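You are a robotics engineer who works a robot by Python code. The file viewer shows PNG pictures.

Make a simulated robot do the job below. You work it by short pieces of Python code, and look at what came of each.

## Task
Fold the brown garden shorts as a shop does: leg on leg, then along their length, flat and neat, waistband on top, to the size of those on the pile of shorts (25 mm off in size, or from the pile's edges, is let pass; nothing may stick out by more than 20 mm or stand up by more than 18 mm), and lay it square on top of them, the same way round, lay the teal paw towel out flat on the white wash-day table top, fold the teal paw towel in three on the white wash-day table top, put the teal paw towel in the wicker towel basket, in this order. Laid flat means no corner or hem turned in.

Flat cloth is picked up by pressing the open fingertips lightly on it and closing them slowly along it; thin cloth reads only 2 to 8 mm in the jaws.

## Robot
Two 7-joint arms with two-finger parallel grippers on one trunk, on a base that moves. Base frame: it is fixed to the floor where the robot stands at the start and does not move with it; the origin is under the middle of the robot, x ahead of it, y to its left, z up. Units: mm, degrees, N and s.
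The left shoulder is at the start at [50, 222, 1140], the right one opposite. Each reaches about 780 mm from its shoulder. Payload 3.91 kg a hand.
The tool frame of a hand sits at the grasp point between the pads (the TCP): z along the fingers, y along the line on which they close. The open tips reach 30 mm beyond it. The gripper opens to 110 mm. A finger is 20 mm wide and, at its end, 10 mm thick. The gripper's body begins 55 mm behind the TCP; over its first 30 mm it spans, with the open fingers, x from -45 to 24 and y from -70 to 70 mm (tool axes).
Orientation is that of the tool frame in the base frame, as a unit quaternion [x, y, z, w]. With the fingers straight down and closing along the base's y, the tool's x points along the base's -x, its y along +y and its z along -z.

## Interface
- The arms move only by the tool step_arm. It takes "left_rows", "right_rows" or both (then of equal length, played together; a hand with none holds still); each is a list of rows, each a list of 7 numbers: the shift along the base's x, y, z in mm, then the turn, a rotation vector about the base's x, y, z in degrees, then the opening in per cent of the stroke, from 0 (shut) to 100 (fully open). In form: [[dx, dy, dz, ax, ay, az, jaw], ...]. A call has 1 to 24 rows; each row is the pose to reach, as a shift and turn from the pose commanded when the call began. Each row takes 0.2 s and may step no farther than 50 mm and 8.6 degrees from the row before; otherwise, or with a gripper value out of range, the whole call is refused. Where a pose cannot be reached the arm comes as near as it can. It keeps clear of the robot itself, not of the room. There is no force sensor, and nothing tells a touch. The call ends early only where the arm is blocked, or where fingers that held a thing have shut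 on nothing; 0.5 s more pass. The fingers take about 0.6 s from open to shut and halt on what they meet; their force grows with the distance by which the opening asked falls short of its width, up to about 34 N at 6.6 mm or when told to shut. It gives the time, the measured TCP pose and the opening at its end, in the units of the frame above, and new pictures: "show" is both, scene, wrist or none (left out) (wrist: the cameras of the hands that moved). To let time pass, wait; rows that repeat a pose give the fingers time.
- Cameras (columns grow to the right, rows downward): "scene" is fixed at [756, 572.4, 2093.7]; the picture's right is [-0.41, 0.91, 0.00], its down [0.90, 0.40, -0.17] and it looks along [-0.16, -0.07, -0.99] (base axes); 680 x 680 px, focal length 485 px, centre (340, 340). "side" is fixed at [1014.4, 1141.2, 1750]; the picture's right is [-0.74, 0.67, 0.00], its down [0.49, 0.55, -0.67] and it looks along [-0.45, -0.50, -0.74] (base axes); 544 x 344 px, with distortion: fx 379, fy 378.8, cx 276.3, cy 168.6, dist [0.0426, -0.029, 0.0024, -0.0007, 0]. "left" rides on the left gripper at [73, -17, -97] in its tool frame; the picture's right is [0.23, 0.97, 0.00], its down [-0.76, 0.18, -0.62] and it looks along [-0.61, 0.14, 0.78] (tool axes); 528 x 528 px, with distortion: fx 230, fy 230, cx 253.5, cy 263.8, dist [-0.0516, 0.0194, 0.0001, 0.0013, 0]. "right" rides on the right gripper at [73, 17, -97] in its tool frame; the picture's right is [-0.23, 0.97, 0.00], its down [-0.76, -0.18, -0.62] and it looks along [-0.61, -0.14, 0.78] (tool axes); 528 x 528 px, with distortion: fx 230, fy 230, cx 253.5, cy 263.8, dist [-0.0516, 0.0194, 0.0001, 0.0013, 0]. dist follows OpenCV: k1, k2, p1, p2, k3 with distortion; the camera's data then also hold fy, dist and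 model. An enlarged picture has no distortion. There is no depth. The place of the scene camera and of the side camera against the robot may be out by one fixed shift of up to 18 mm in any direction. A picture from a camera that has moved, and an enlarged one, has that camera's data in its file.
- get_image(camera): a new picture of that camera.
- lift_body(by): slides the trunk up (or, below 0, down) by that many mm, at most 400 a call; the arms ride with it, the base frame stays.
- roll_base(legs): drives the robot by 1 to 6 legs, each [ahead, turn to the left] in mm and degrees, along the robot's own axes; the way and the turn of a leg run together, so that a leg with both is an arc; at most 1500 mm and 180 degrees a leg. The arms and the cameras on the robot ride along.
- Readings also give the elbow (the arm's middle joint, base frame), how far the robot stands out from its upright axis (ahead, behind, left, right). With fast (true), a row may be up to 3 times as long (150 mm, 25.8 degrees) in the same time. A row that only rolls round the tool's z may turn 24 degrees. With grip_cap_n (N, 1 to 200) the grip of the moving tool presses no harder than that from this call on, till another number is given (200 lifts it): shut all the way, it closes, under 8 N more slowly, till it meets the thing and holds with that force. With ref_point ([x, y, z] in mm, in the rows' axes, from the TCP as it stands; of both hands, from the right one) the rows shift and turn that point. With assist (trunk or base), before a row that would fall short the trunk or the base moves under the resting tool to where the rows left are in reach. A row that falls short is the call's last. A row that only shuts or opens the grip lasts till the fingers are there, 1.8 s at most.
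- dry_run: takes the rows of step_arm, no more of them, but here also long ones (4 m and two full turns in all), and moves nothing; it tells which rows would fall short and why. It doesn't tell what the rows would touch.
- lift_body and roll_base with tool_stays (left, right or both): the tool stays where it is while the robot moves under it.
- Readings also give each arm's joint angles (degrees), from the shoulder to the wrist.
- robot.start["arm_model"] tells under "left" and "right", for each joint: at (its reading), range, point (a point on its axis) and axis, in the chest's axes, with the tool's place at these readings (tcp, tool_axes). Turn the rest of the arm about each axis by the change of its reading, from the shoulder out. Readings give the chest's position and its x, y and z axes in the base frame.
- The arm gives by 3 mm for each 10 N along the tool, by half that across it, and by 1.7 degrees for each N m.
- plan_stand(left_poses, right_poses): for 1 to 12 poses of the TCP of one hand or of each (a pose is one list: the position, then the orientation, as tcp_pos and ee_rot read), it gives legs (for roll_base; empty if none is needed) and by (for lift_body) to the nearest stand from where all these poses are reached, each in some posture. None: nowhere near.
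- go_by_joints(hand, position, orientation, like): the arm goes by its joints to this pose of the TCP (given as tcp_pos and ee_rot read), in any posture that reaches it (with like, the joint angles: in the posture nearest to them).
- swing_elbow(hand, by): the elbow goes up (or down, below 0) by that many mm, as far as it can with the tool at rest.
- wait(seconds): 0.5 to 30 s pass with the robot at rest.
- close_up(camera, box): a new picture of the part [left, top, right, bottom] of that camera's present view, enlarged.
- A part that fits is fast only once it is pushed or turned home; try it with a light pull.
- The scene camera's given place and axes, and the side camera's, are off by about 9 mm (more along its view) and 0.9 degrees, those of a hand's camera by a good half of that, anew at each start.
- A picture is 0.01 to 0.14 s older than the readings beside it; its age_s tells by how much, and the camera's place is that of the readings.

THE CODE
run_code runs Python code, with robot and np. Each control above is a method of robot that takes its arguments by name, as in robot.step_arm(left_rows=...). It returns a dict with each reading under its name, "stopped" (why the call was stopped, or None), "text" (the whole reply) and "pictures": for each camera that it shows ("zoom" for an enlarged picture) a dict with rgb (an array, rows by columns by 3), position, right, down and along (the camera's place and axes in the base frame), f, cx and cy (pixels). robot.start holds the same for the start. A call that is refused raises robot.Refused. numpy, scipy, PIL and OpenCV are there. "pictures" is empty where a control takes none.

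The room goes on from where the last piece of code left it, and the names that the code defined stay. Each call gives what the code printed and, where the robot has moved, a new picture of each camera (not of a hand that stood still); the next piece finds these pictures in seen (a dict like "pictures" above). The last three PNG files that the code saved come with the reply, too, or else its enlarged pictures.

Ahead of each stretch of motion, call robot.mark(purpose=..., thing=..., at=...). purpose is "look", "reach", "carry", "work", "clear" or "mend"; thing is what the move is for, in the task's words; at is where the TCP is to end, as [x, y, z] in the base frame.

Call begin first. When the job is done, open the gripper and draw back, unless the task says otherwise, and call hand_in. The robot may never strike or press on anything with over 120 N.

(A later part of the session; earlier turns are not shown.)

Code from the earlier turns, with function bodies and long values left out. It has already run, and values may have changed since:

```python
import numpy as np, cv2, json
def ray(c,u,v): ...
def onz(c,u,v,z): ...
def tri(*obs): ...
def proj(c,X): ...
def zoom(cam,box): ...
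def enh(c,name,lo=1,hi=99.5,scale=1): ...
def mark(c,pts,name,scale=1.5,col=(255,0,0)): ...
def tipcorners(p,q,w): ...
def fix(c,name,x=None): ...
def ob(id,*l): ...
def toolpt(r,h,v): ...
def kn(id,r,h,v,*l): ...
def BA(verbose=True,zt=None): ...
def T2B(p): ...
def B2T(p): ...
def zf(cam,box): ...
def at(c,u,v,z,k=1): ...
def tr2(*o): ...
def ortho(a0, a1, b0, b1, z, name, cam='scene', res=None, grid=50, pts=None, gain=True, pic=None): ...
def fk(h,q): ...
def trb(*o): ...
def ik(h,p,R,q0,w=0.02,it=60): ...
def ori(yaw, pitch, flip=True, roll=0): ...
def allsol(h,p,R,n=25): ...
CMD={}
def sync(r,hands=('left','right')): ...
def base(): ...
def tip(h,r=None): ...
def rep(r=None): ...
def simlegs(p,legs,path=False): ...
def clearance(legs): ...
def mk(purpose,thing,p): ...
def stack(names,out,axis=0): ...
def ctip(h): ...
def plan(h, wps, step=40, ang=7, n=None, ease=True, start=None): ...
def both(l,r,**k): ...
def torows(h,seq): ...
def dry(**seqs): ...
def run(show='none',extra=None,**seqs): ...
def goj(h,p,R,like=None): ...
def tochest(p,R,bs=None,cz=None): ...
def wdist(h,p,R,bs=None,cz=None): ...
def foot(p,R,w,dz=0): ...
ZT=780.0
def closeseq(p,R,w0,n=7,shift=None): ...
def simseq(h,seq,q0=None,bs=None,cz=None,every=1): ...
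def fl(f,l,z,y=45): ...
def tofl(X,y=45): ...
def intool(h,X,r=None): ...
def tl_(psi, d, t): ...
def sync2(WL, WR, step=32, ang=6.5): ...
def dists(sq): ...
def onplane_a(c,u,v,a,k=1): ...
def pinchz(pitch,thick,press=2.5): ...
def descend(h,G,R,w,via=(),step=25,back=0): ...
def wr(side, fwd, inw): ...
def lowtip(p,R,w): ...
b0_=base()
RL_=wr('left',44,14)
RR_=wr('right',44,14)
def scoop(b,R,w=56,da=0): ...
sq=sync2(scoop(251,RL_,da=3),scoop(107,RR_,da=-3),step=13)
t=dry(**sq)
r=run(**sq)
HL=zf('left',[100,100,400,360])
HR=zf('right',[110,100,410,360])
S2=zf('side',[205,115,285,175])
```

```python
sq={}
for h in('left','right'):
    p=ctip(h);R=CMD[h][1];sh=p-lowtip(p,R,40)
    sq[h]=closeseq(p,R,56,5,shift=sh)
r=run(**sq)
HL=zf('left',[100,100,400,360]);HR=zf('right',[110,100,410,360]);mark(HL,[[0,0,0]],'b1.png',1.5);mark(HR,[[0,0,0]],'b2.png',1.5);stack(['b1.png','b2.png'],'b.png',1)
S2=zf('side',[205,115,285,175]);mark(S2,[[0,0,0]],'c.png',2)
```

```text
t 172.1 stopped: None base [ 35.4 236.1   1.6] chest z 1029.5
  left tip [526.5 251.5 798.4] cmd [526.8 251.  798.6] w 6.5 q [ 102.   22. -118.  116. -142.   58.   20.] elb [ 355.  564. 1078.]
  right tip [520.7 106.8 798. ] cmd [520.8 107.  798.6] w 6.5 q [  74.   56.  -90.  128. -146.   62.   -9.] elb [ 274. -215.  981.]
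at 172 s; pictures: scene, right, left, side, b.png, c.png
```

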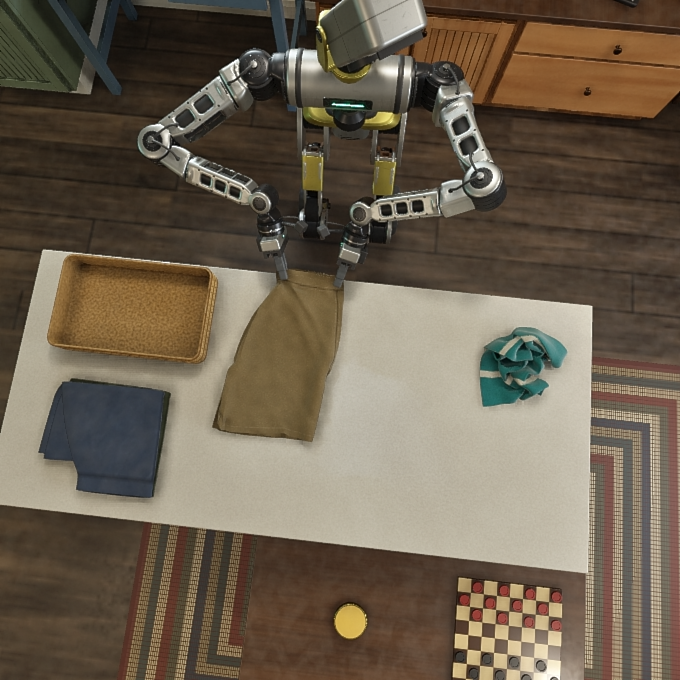

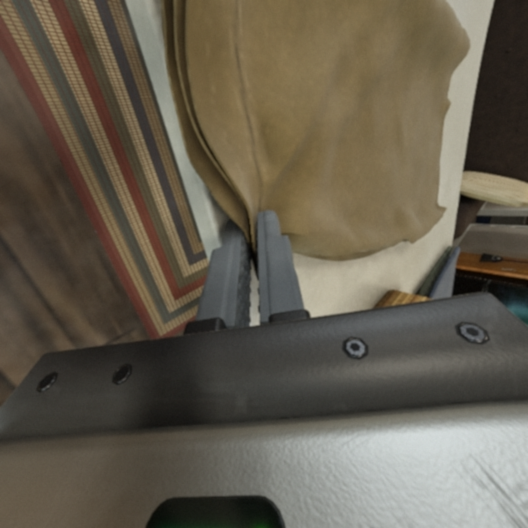

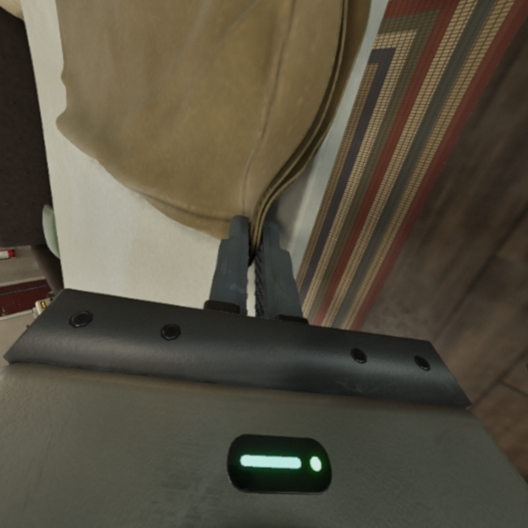

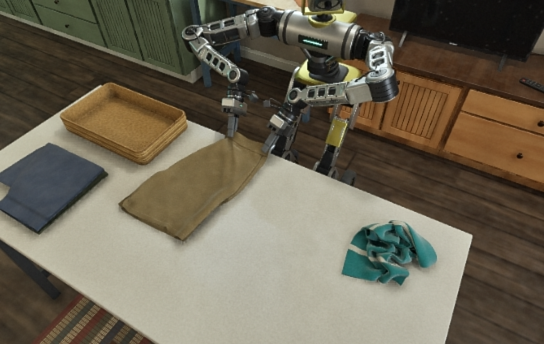

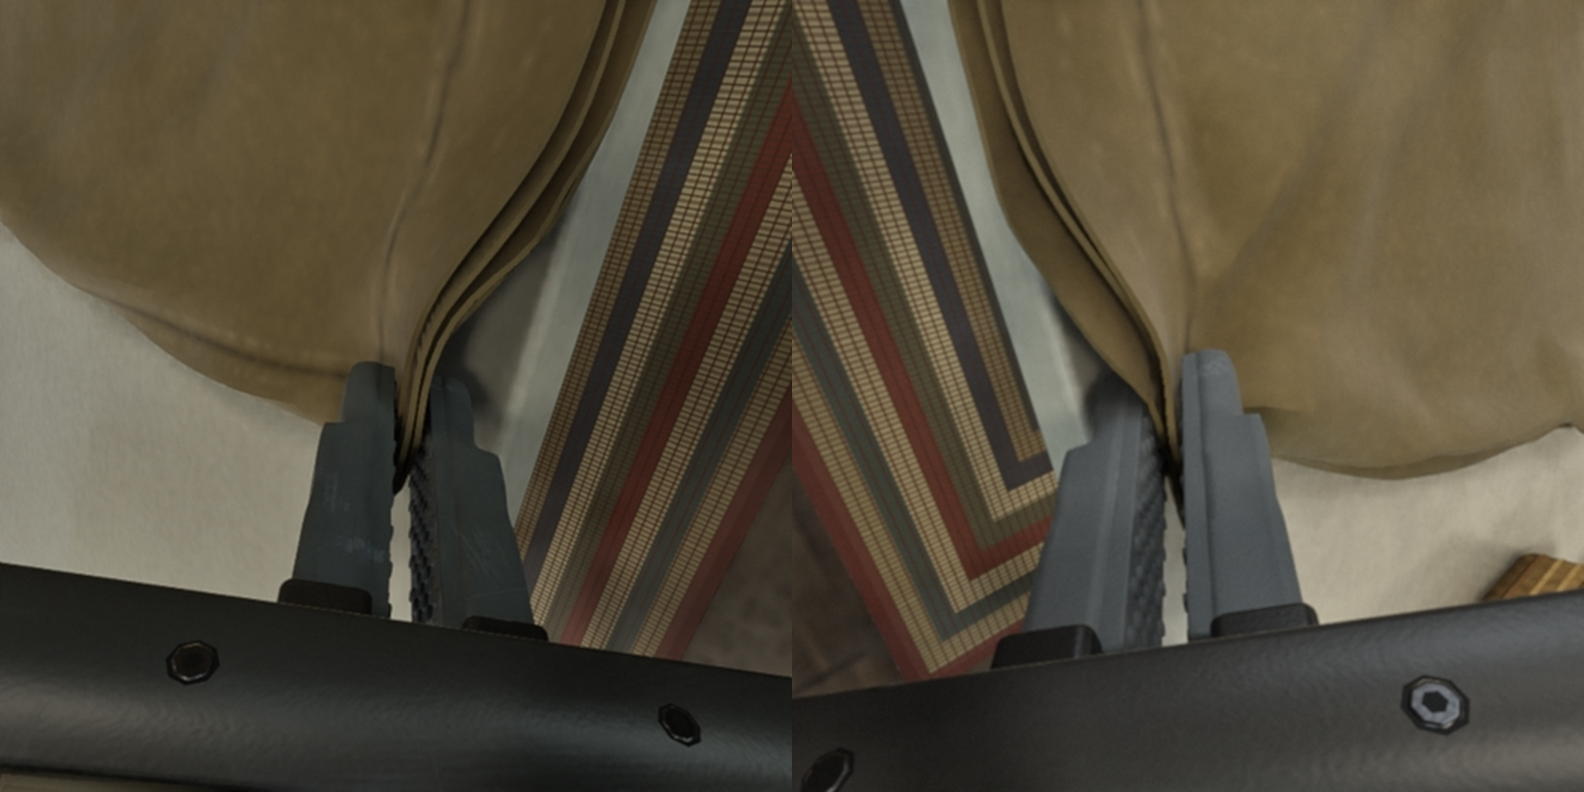

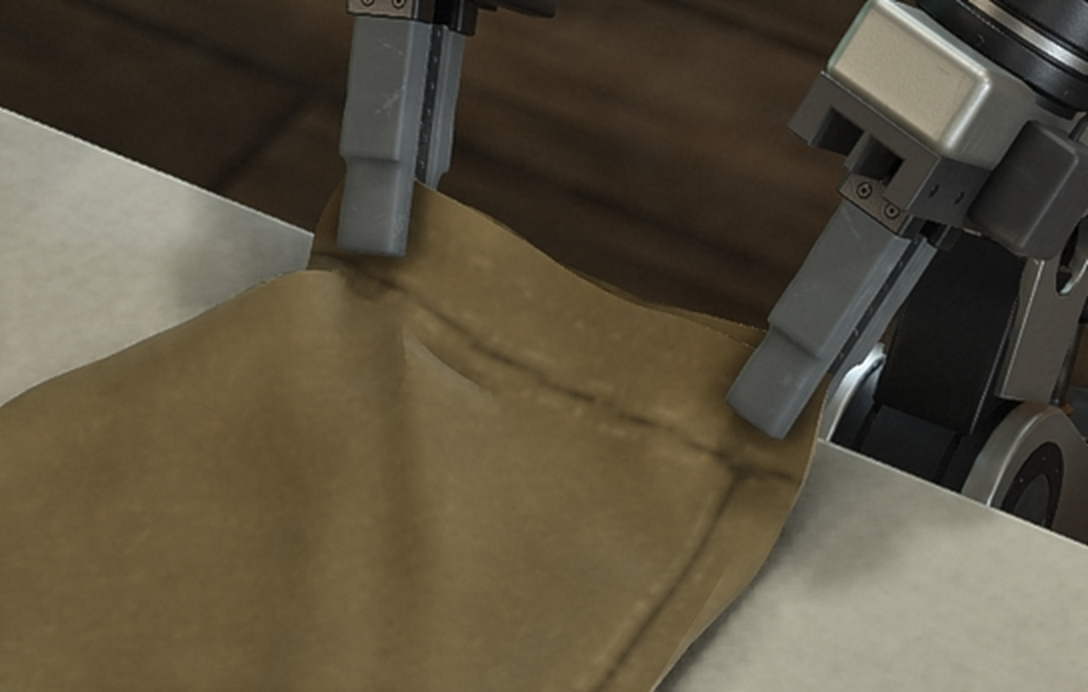

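```python
RL_=wr('left',24,12);RR_=wr('right',24,12)
sq=sync2([([536,251,850],wr('left',36,13),0),([590,247,935],RL_,0)],[([531,106,850],wr('right',36,13),0),([586,100,935],RR_,0)],step=28)
t=dry(**sq);assert 'every row' in t
mk('work','brown garden shorts',[998,180,830])
r=run(**sq)
r=robot.roll_base(legs=[[342,-1]]);sync(r);rep()
S2=zf('side',[100,140,290,280]);mark(S2,[[0,0,0]],'c.png',2)
_=ortho(680,1100,-100,350,ZT+10,'a.png',res=.5)
```

```text
dry: every row is in reach
t 174.0 stopped: None base [ 35.3 236.1   1.6] chest z 1029.6
  left tip [589.9 246.8 934.9] cmd [590. 247. 935.] w 6.5 q [ 114.   17. -104.   83.  -82.   64.  -28.] elb [ 345.  534. 1142.]
  right tip [585.6 100.2 935.2] cmd [586. 100. 935.] w 6.5 q [ 95.  43. -78.  96. -96.  81. -37.] elb [ 327. -165. 1056.]
t 176.4 stopped: None base [368.3 238.9   0.9] chest z 1029.6
  left tip [923.6 245.7 934.5] cmd [923.6 245.7 934.5] w 6.5 q [ 114.   17. -104.   83.  -82.   64.  -28.] elb [ 684.  536. 1142.]
  right tip [917.1  99.  934.6] cmd [917.1  99.  934.6] w 6.5 q [ 95.  43. -78.  96. -97.  81. -37.] elb [ 655. -164. 1055.]
a.png a=1100-0.500*row, b=350-0.500*col
at 177 s; pictures: scene, right, left, side, c.png, a.png
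```

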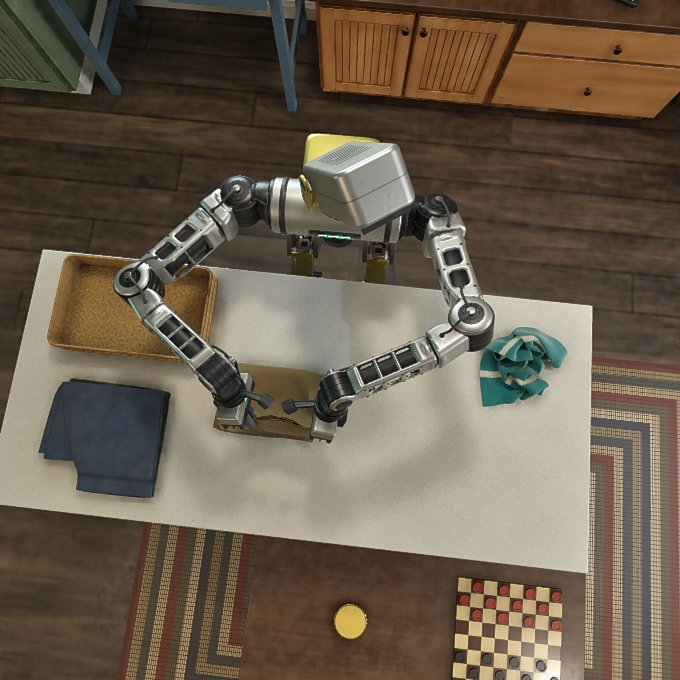

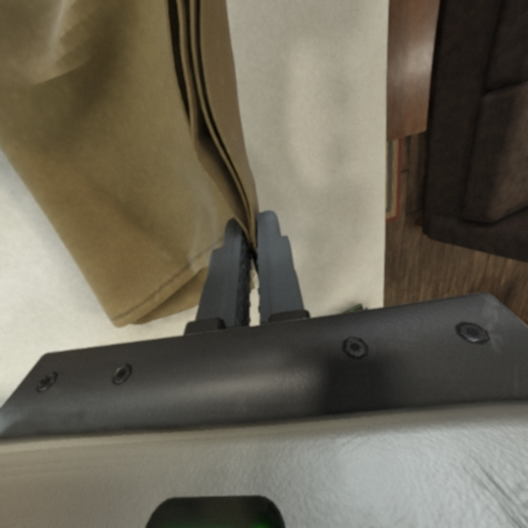

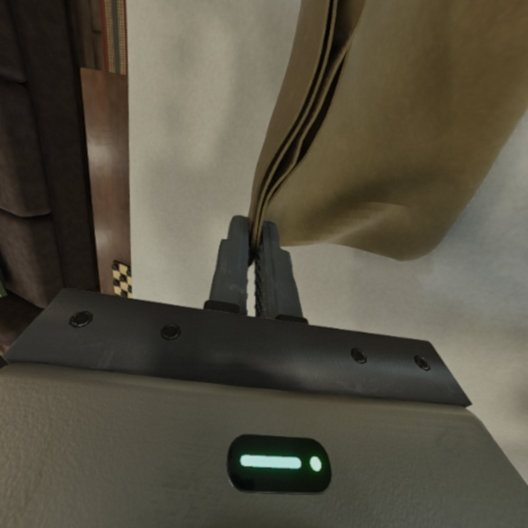

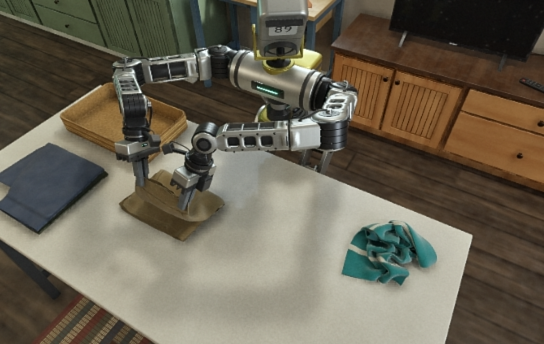

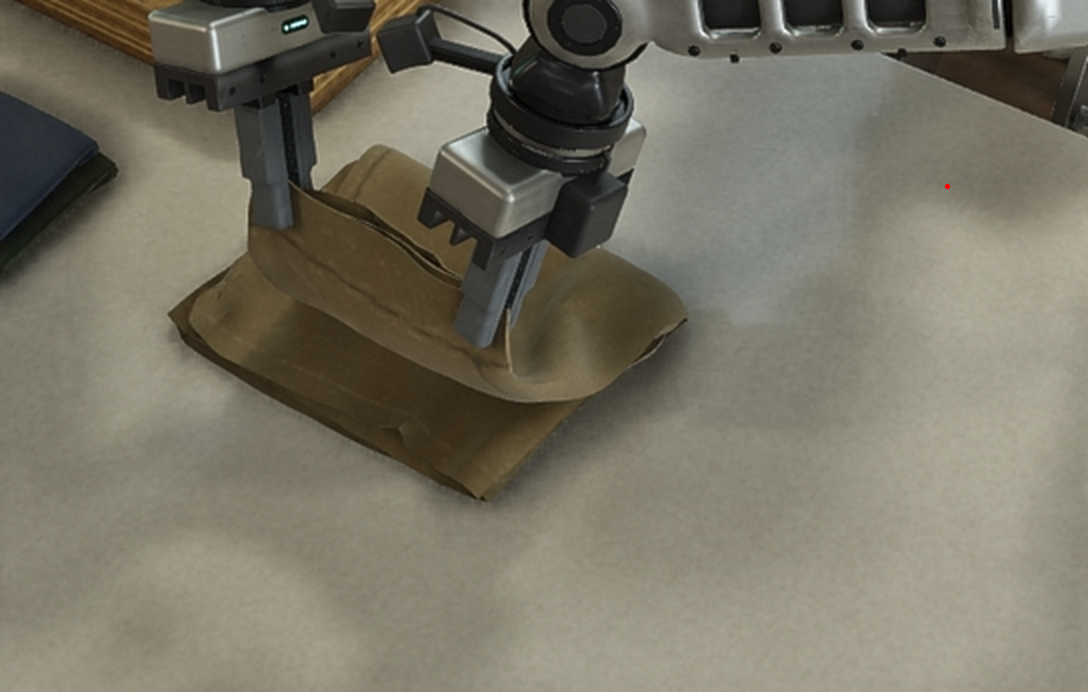

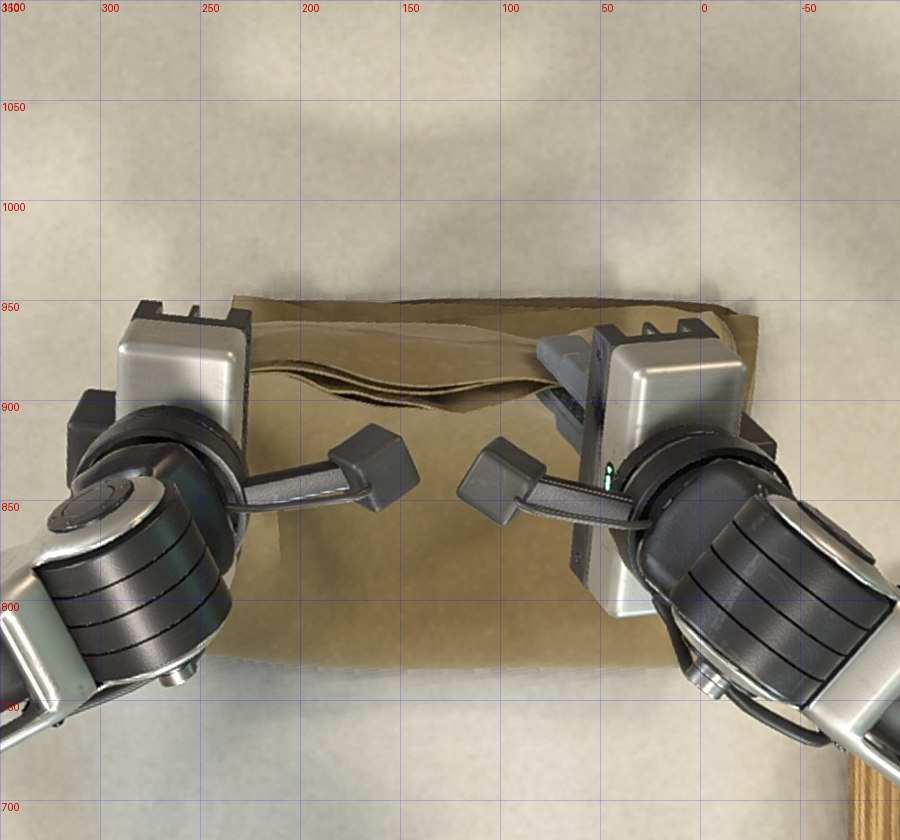

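```python
RL_=wr('left',15,10);RR_=wr('right',15,10)
def pr(a,z,w,f=15,bl=249,br=102): return ([a,bl,z],wr('left',f,10),w),([a-2,br,z],wr('right',f,10),w)
W=[pr(962,880,0,20),pr(988,825,0),pr(994,803,0)]
sq=sync2([w[0] for w in W],[w[1] for w in W],step=22)
for w in(pr(996,803,16),pr(1000,805,32),pr(1018,806,36,18),pr(1040,812,36,24),pr(1050,845,36,30),pr(1040,880,36,34)):
    sq['left'].append((np.array(w[0][0],float),w[0][1],w[0][2]));sq['right'].append((np.array(w[1][0],float),w[1][1],w[1][2]))
t=dry(**sq);assert 'every row' in t
r=run(**sq)
S2=zf('side',[90,160,260,280]);mark(S2,[[0,0,0]],'c.png',2)
_=ortho(680,1100,-100,350,ZT+15,'a.png',res=.5)
```

```text
dry: every row is in reach
t 180.4 stopped: None base [368.8 238.9   0.9] chest z 1029.5
  left tip [1039.7  248.4  879.9] cmd [1040.  249.  880.] w 35.9 q [ 103.    6. -109.   57.  -91.   53.  -38.] elb [ 708.  483. 1090.]
  right tip [1038.2  101.4  880.3] cmd [1038.  102.  880.] w 35.9 q [  89.   31.  -82.   72. -108.   64.  -49.] elb [ 690. -112. 1028.]
a.png a=1100-0.500*row, b=350-0.500*col
at 180 s; pictures: scene, right, left, side, c.png, a.png
```

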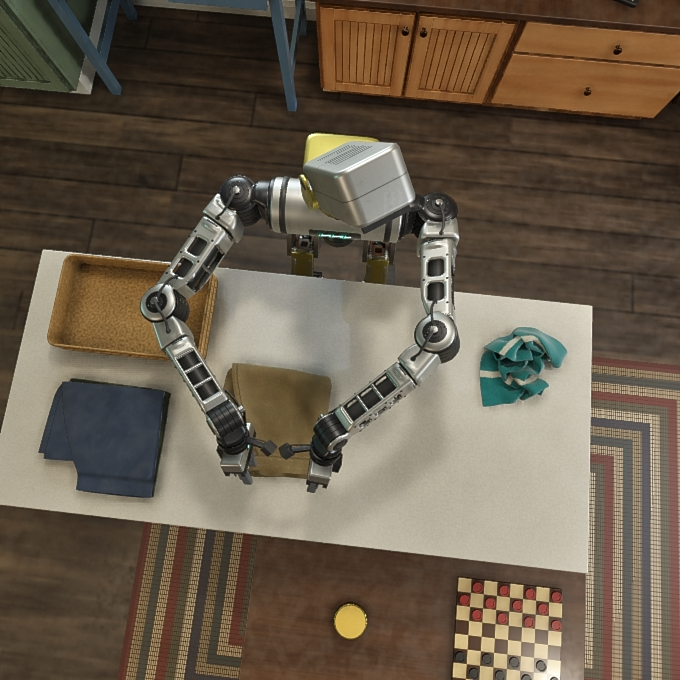

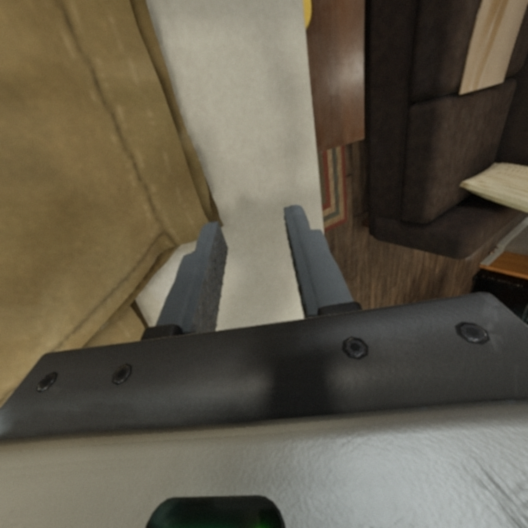

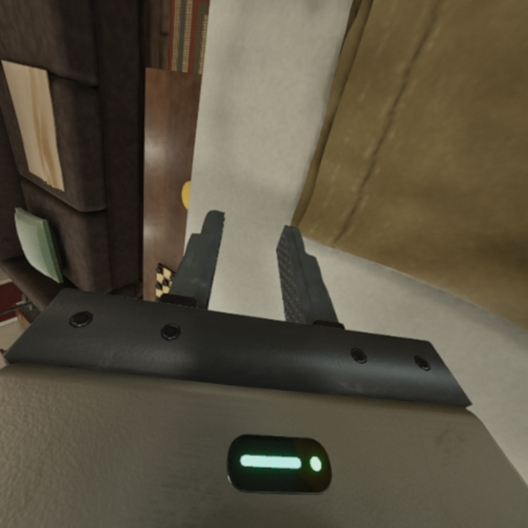

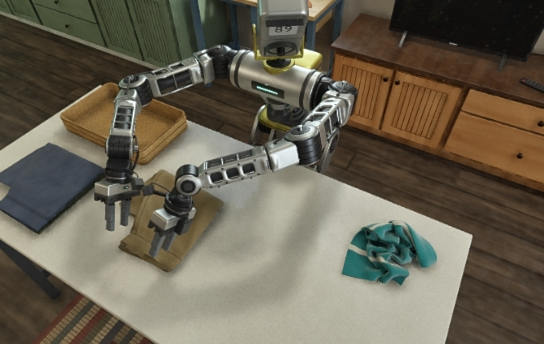

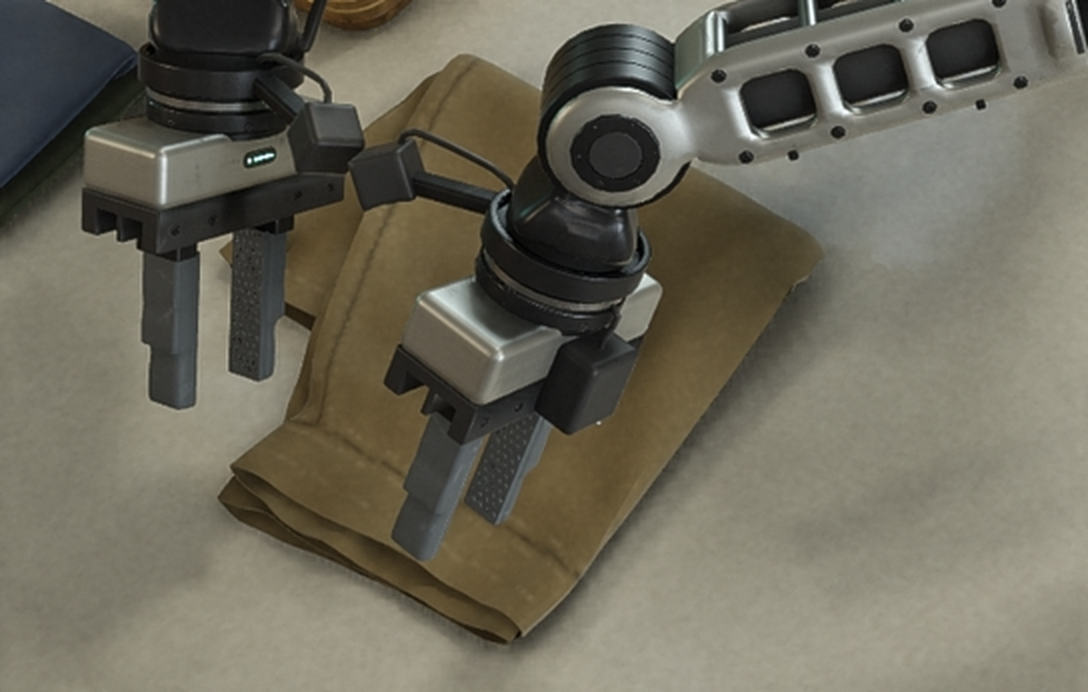

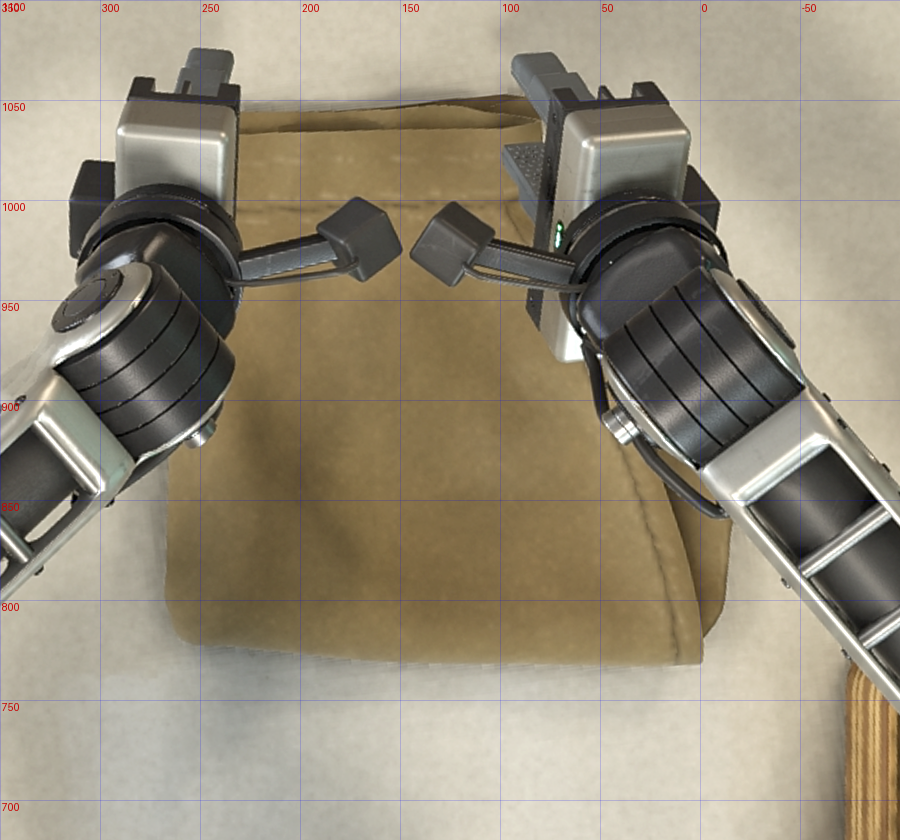

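```python
RL_=wr('left',16,7);RR_=wr('right',16,7)
sq=sync2([([900,246,890],wr('left',25,9),50),([772,240,858],RL_,56)],[([895,65,890],wr('right',25,9),50),([765,24,858],RR_,56)],step=45)
t=dry(**sq);assert 'every row' in t
mk('reach','brown garden shorts',[785,130,820])
r=run(**sq)
S2=zf('side',[100,160,240,280]);mark(S2,[[0,0,0]],'c.png',2)
_=ortho(720,1100,-80,320,ZT+15,'a.png',res=.42)
HL=zf('left',[60,60,400,360]);HR=zf('right',[110,60,450,360]);mark(HL,[[0,0,0]],'b1.png',1.5);mark(HR,[[0,0,0]],'b2.png',1.5);stack(['b1.png','b2.png'],'b.png',1)
```

```text
dry: every row is in reach
t 182.7 stopped: None base [368.8 238.9   0.9] chest z 1029.3
  left tip [772.1 240.1 858.3] cmd [772. 240. 858.] w 57.0 q [ 117.   17. -110.  113.  -86.   64.    2.] elb [ 676.  540. 1156.]
  right tip [765.6  23.9 858.2] cmd [765.  24. 858.] w 57.0 q [ 90.  68. -81. 130. -95.  83. -29.] elb [ 554. -246. 1032.]
a.png a=1100-0.420*row, b=320-0.420*col
at 183 s; pictures: scene, right, left, side, c.png, a.png, b.png
```

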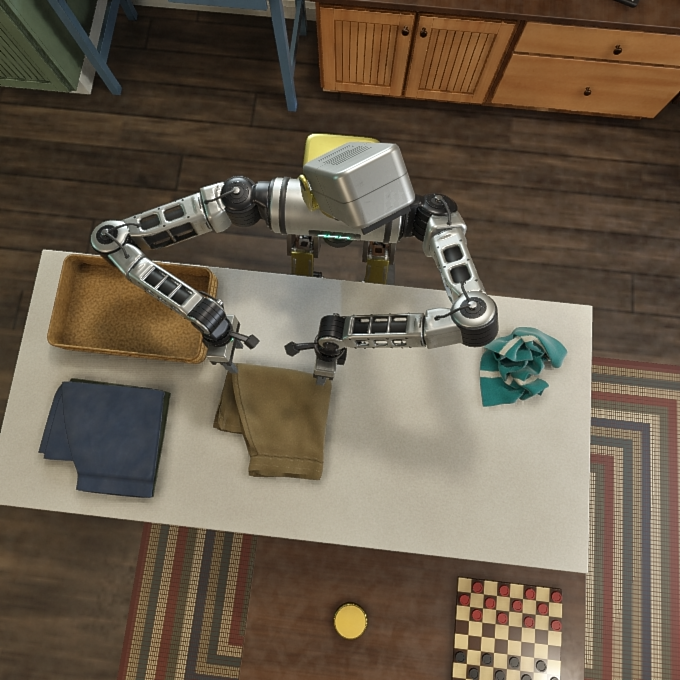

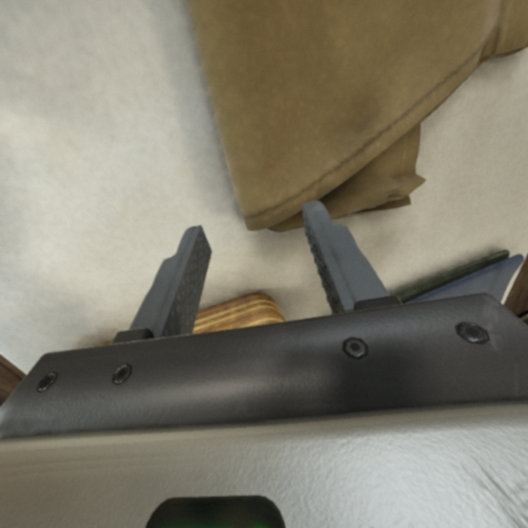

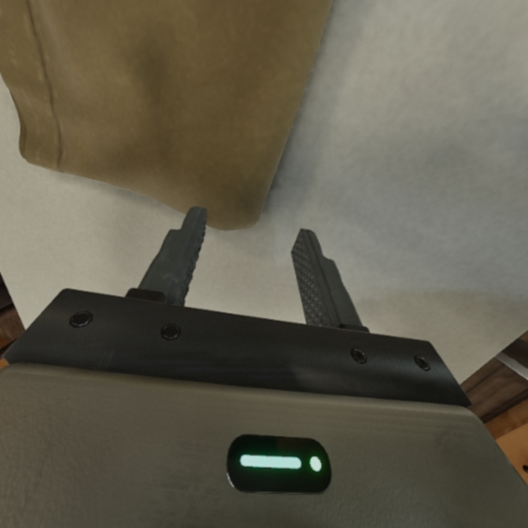

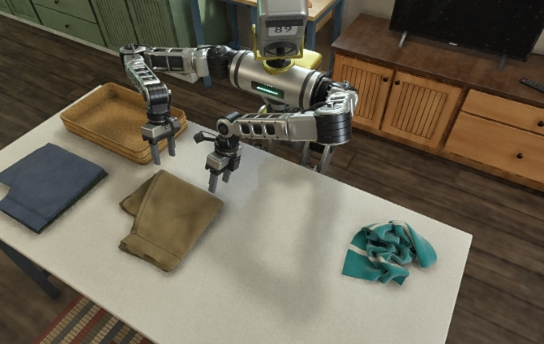

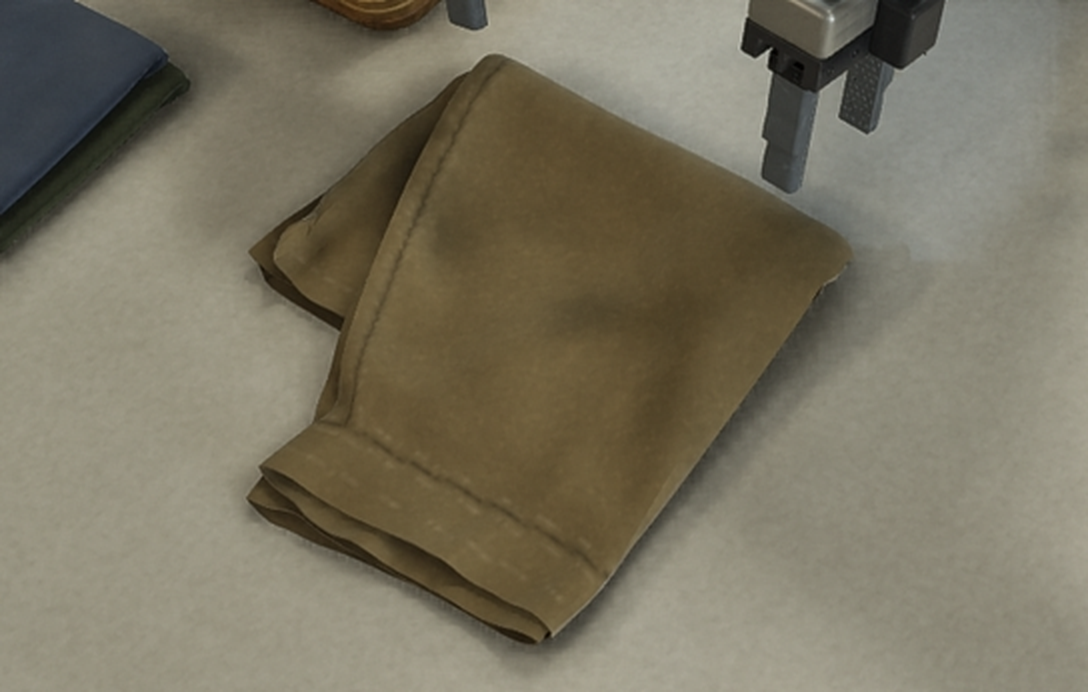

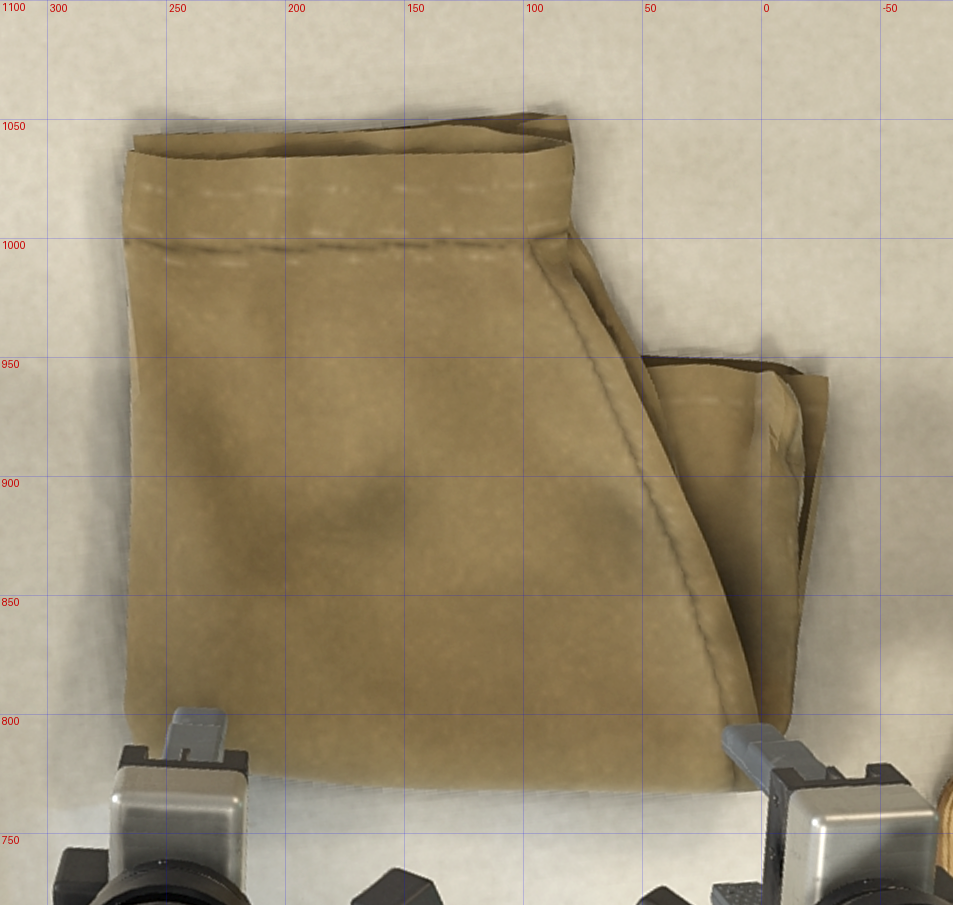

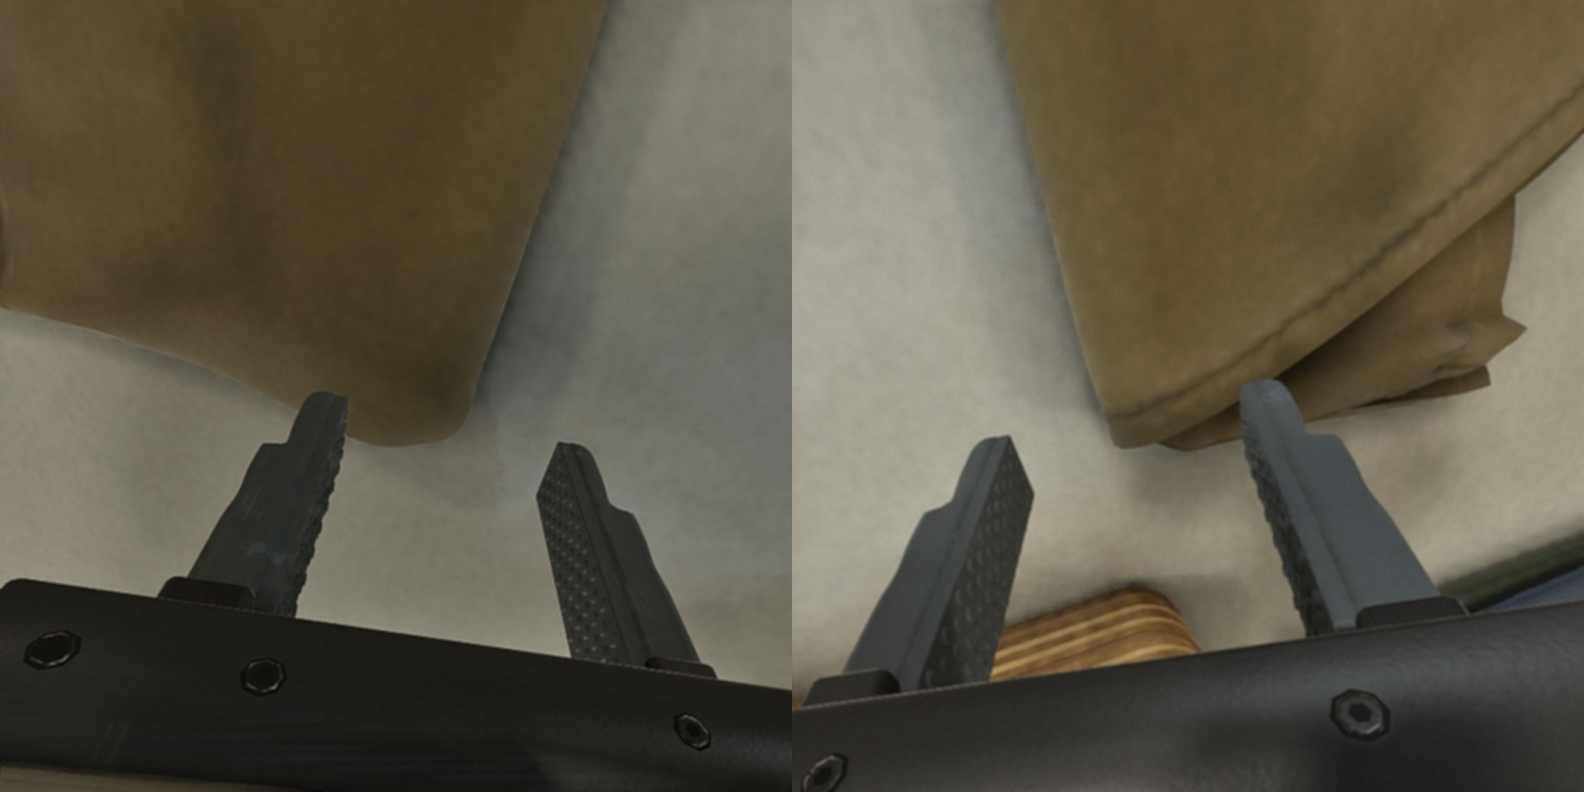

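```python
SC=zf('scene',[205,355,345,495]);mark(SC,[[0,0,0]],'a.png',1.5)
def oray(a,b,z):
    p=np.array(SC['position']);X=T2B([a,b,z]);return p,(X-p)/np.linalg.norm(X-p)
def curveh(a,b,z,pic,poly,k):
    p,d=oray(a,b,z);poly=np.array(poly,float)/k
    t=np.linspace(0,1,30)[:,None];C=np.concatenate([poly[i]*(1-t)+poly[i+1]*t for i in range(len(poly)-1)])
    zs=np.arange(775,850,.5);X=p+d*((zs-p[2])/d[2])[:,None];uv=proj(pic,X)
    D=np.linalg.norm(uv[:,None]-C[None],axis=2).min(1);i=D.argmin();return B2T(X[i]).round(),round(D[i],1)
def O(col,row): return 1100-.42*row,320-.42*col,795
seam=[(505,62),(478,100),(450,150),(415,225),(385,295),(365,350),(352,400),(348,428)]
for c in((732,780),(708,660),(678,560),(635,465),(595,365),(560,295),(533,247)): print('seam',curveh(*O(*c),S2,seam,2))
for n,c,q in(('top corner',(572,142),(260,466)),('low corner',(566,116),(247,498)),('centre top',(128,152),(553,636)),('centre low',(134,136),(541,643)),('hem low',(828,378),(248,252))):
    p,d=oray(*O(*c));uv=proj(SC,p+d*1000)[0];print(n,tr2((SC,*uv,1),(S2,*q,2)))
print('fold R',tr2((HR,1115-792,418,1.5),(S2,505,60,2)))
```

```text
seam (array([774.,  16., 811.]), np.float64(2.6))
seam (array([824.,  26., 812.]), np.float64(0.2))
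seam (array([865.,  37., 805.]), np.float64(0.4))
seam (array([905.,  56., 808.]), np.float64(0.1))
seam (array([946.,  71., 802.]), np.float64(0.1))
seam (array([976.,  85., 794.]), np.float64(0.2))
seam (array([997.,  95., 788.]), np.float64(0.7))
top corner (array([1039.2,   81. ,  799.7]), [0.7, 0.7])
low corner (array([1052. ,   81.2,  788.2]), [0.1, 0.1])
centre top (array([1036.3,  266.2,  793.4]), [0.0, 0.0])
centre low (array([1042.6,  263.9,  794.6]), [0.4, 0.4])
hem low (array([941.4, -28.4, 792.8]), [0.1, 0.1])
fold R (array([772.4,  13.2, 808.1]), [2.3, 2.3])
at 183 s; pictures: a.png
```

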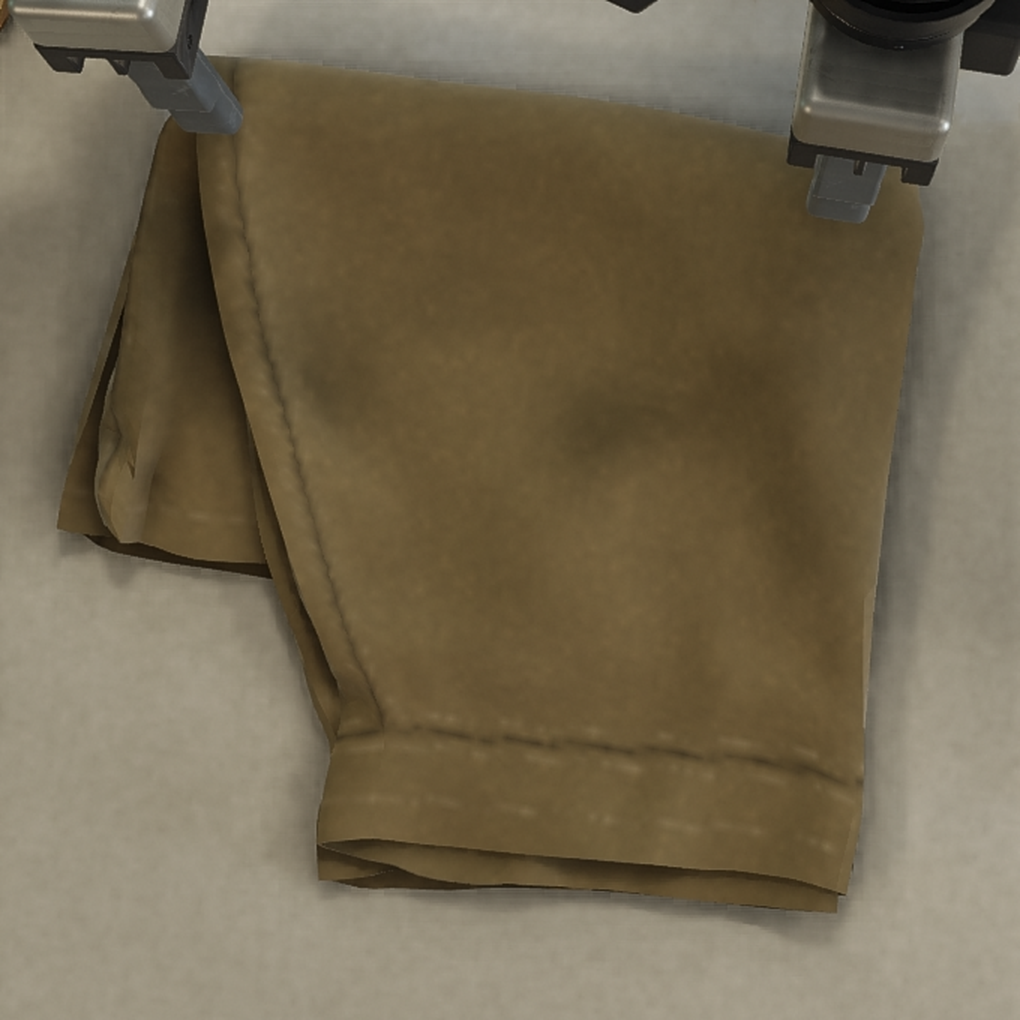

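```python
def pinpose(h,af,b,w,zf_=793.0,inw=6):
    ph=np.degrees(np.arcsin((zf_-781.4)/(max(w,13)+10)));R=wr(h,ph,inw)
    y=R.apply([0,1,0]);y=y if y[0]>0 else -y
    return (np.array([af,b,zf_])-y*max(w,13)/2,R,w)
sq={};sq2={}
for h,af,b in(('left',813,238),('right',805,24)):
    p,R,w=pinpose(h,af,b,54)
    sq[h]=plan(h,[(p+[0,0,36],R,54),(p+[0,0,5],R,54)],n=6)+[(p,R,54)]
    sq2[h]=[pinpose(h,af,b,w) for w in(48,42,36,30,25,20,16,12,0,0)]
t=dry(**{h:sq[h]+sq2[h] for h in sq});assert 'every row' in t
r=run(**sq)
HL=zf('left',[100,100,400,360]);HR=zf('right',[110,100,410,360]);mark(HL,[[0,0,0]],'b1.png',1.5);mark(HR,[[0,0,0]],'b2.png',1.5);stack(['b1.png','b2.png'],'a.png',1)
r=run(**sq2)
HL=zf('left',[100,100,400,360]);HR=zf('right',[110,100,410,360]);mark(HL,[[0,0,0]],'b1.png',1.5);mark(HR,[[0,0,0]],'b2.png',1.5);stack(['b1.png','b2.png'],'b.png',1)
S2=zf('side',[110,150,250,280]);mark(S2,[[0,0,0]],'c.png',2)
```

```text
dry: every row is in reach
t 184.4 stopped: None base [368.8 238.9   0.9] chest z 1029.5
  left tip [787.  237.9 788.8] cmd [786.4 238.  788.1] w 54.0 q [ 109.   14. -115.  105.  -88.   59.   -2.] elb [ 697.  523. 1116.]
  right tip [778.7  24.2 788.1] cmd [778.4  24.  788.1] w 54.0 q [  82.   64.  -86.  122. -100.   78.  -31.] elb [ 573. -235. 1010.]
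t 187.6 stopped: None base [368.8 238.9   0.9] chest z 1029.3
  left tip [807.7 237.9 791.8] cmd [807.4 238.  789.7] w 8.1 q [ 112.   10. -122.  115. -116.   58.   22.] elb [ 694.  506. 1132.]
  right tip [799.5  24.5 792.3] cmd [799.4  24.  789.7] w 11.1 q [  79.   70.  -89.  133. -126.   67.  -21.] elb [ 545. -250. 1006.]
at 188 s; pictures: scene, right, left, side, a.png, b.png, c.png
```

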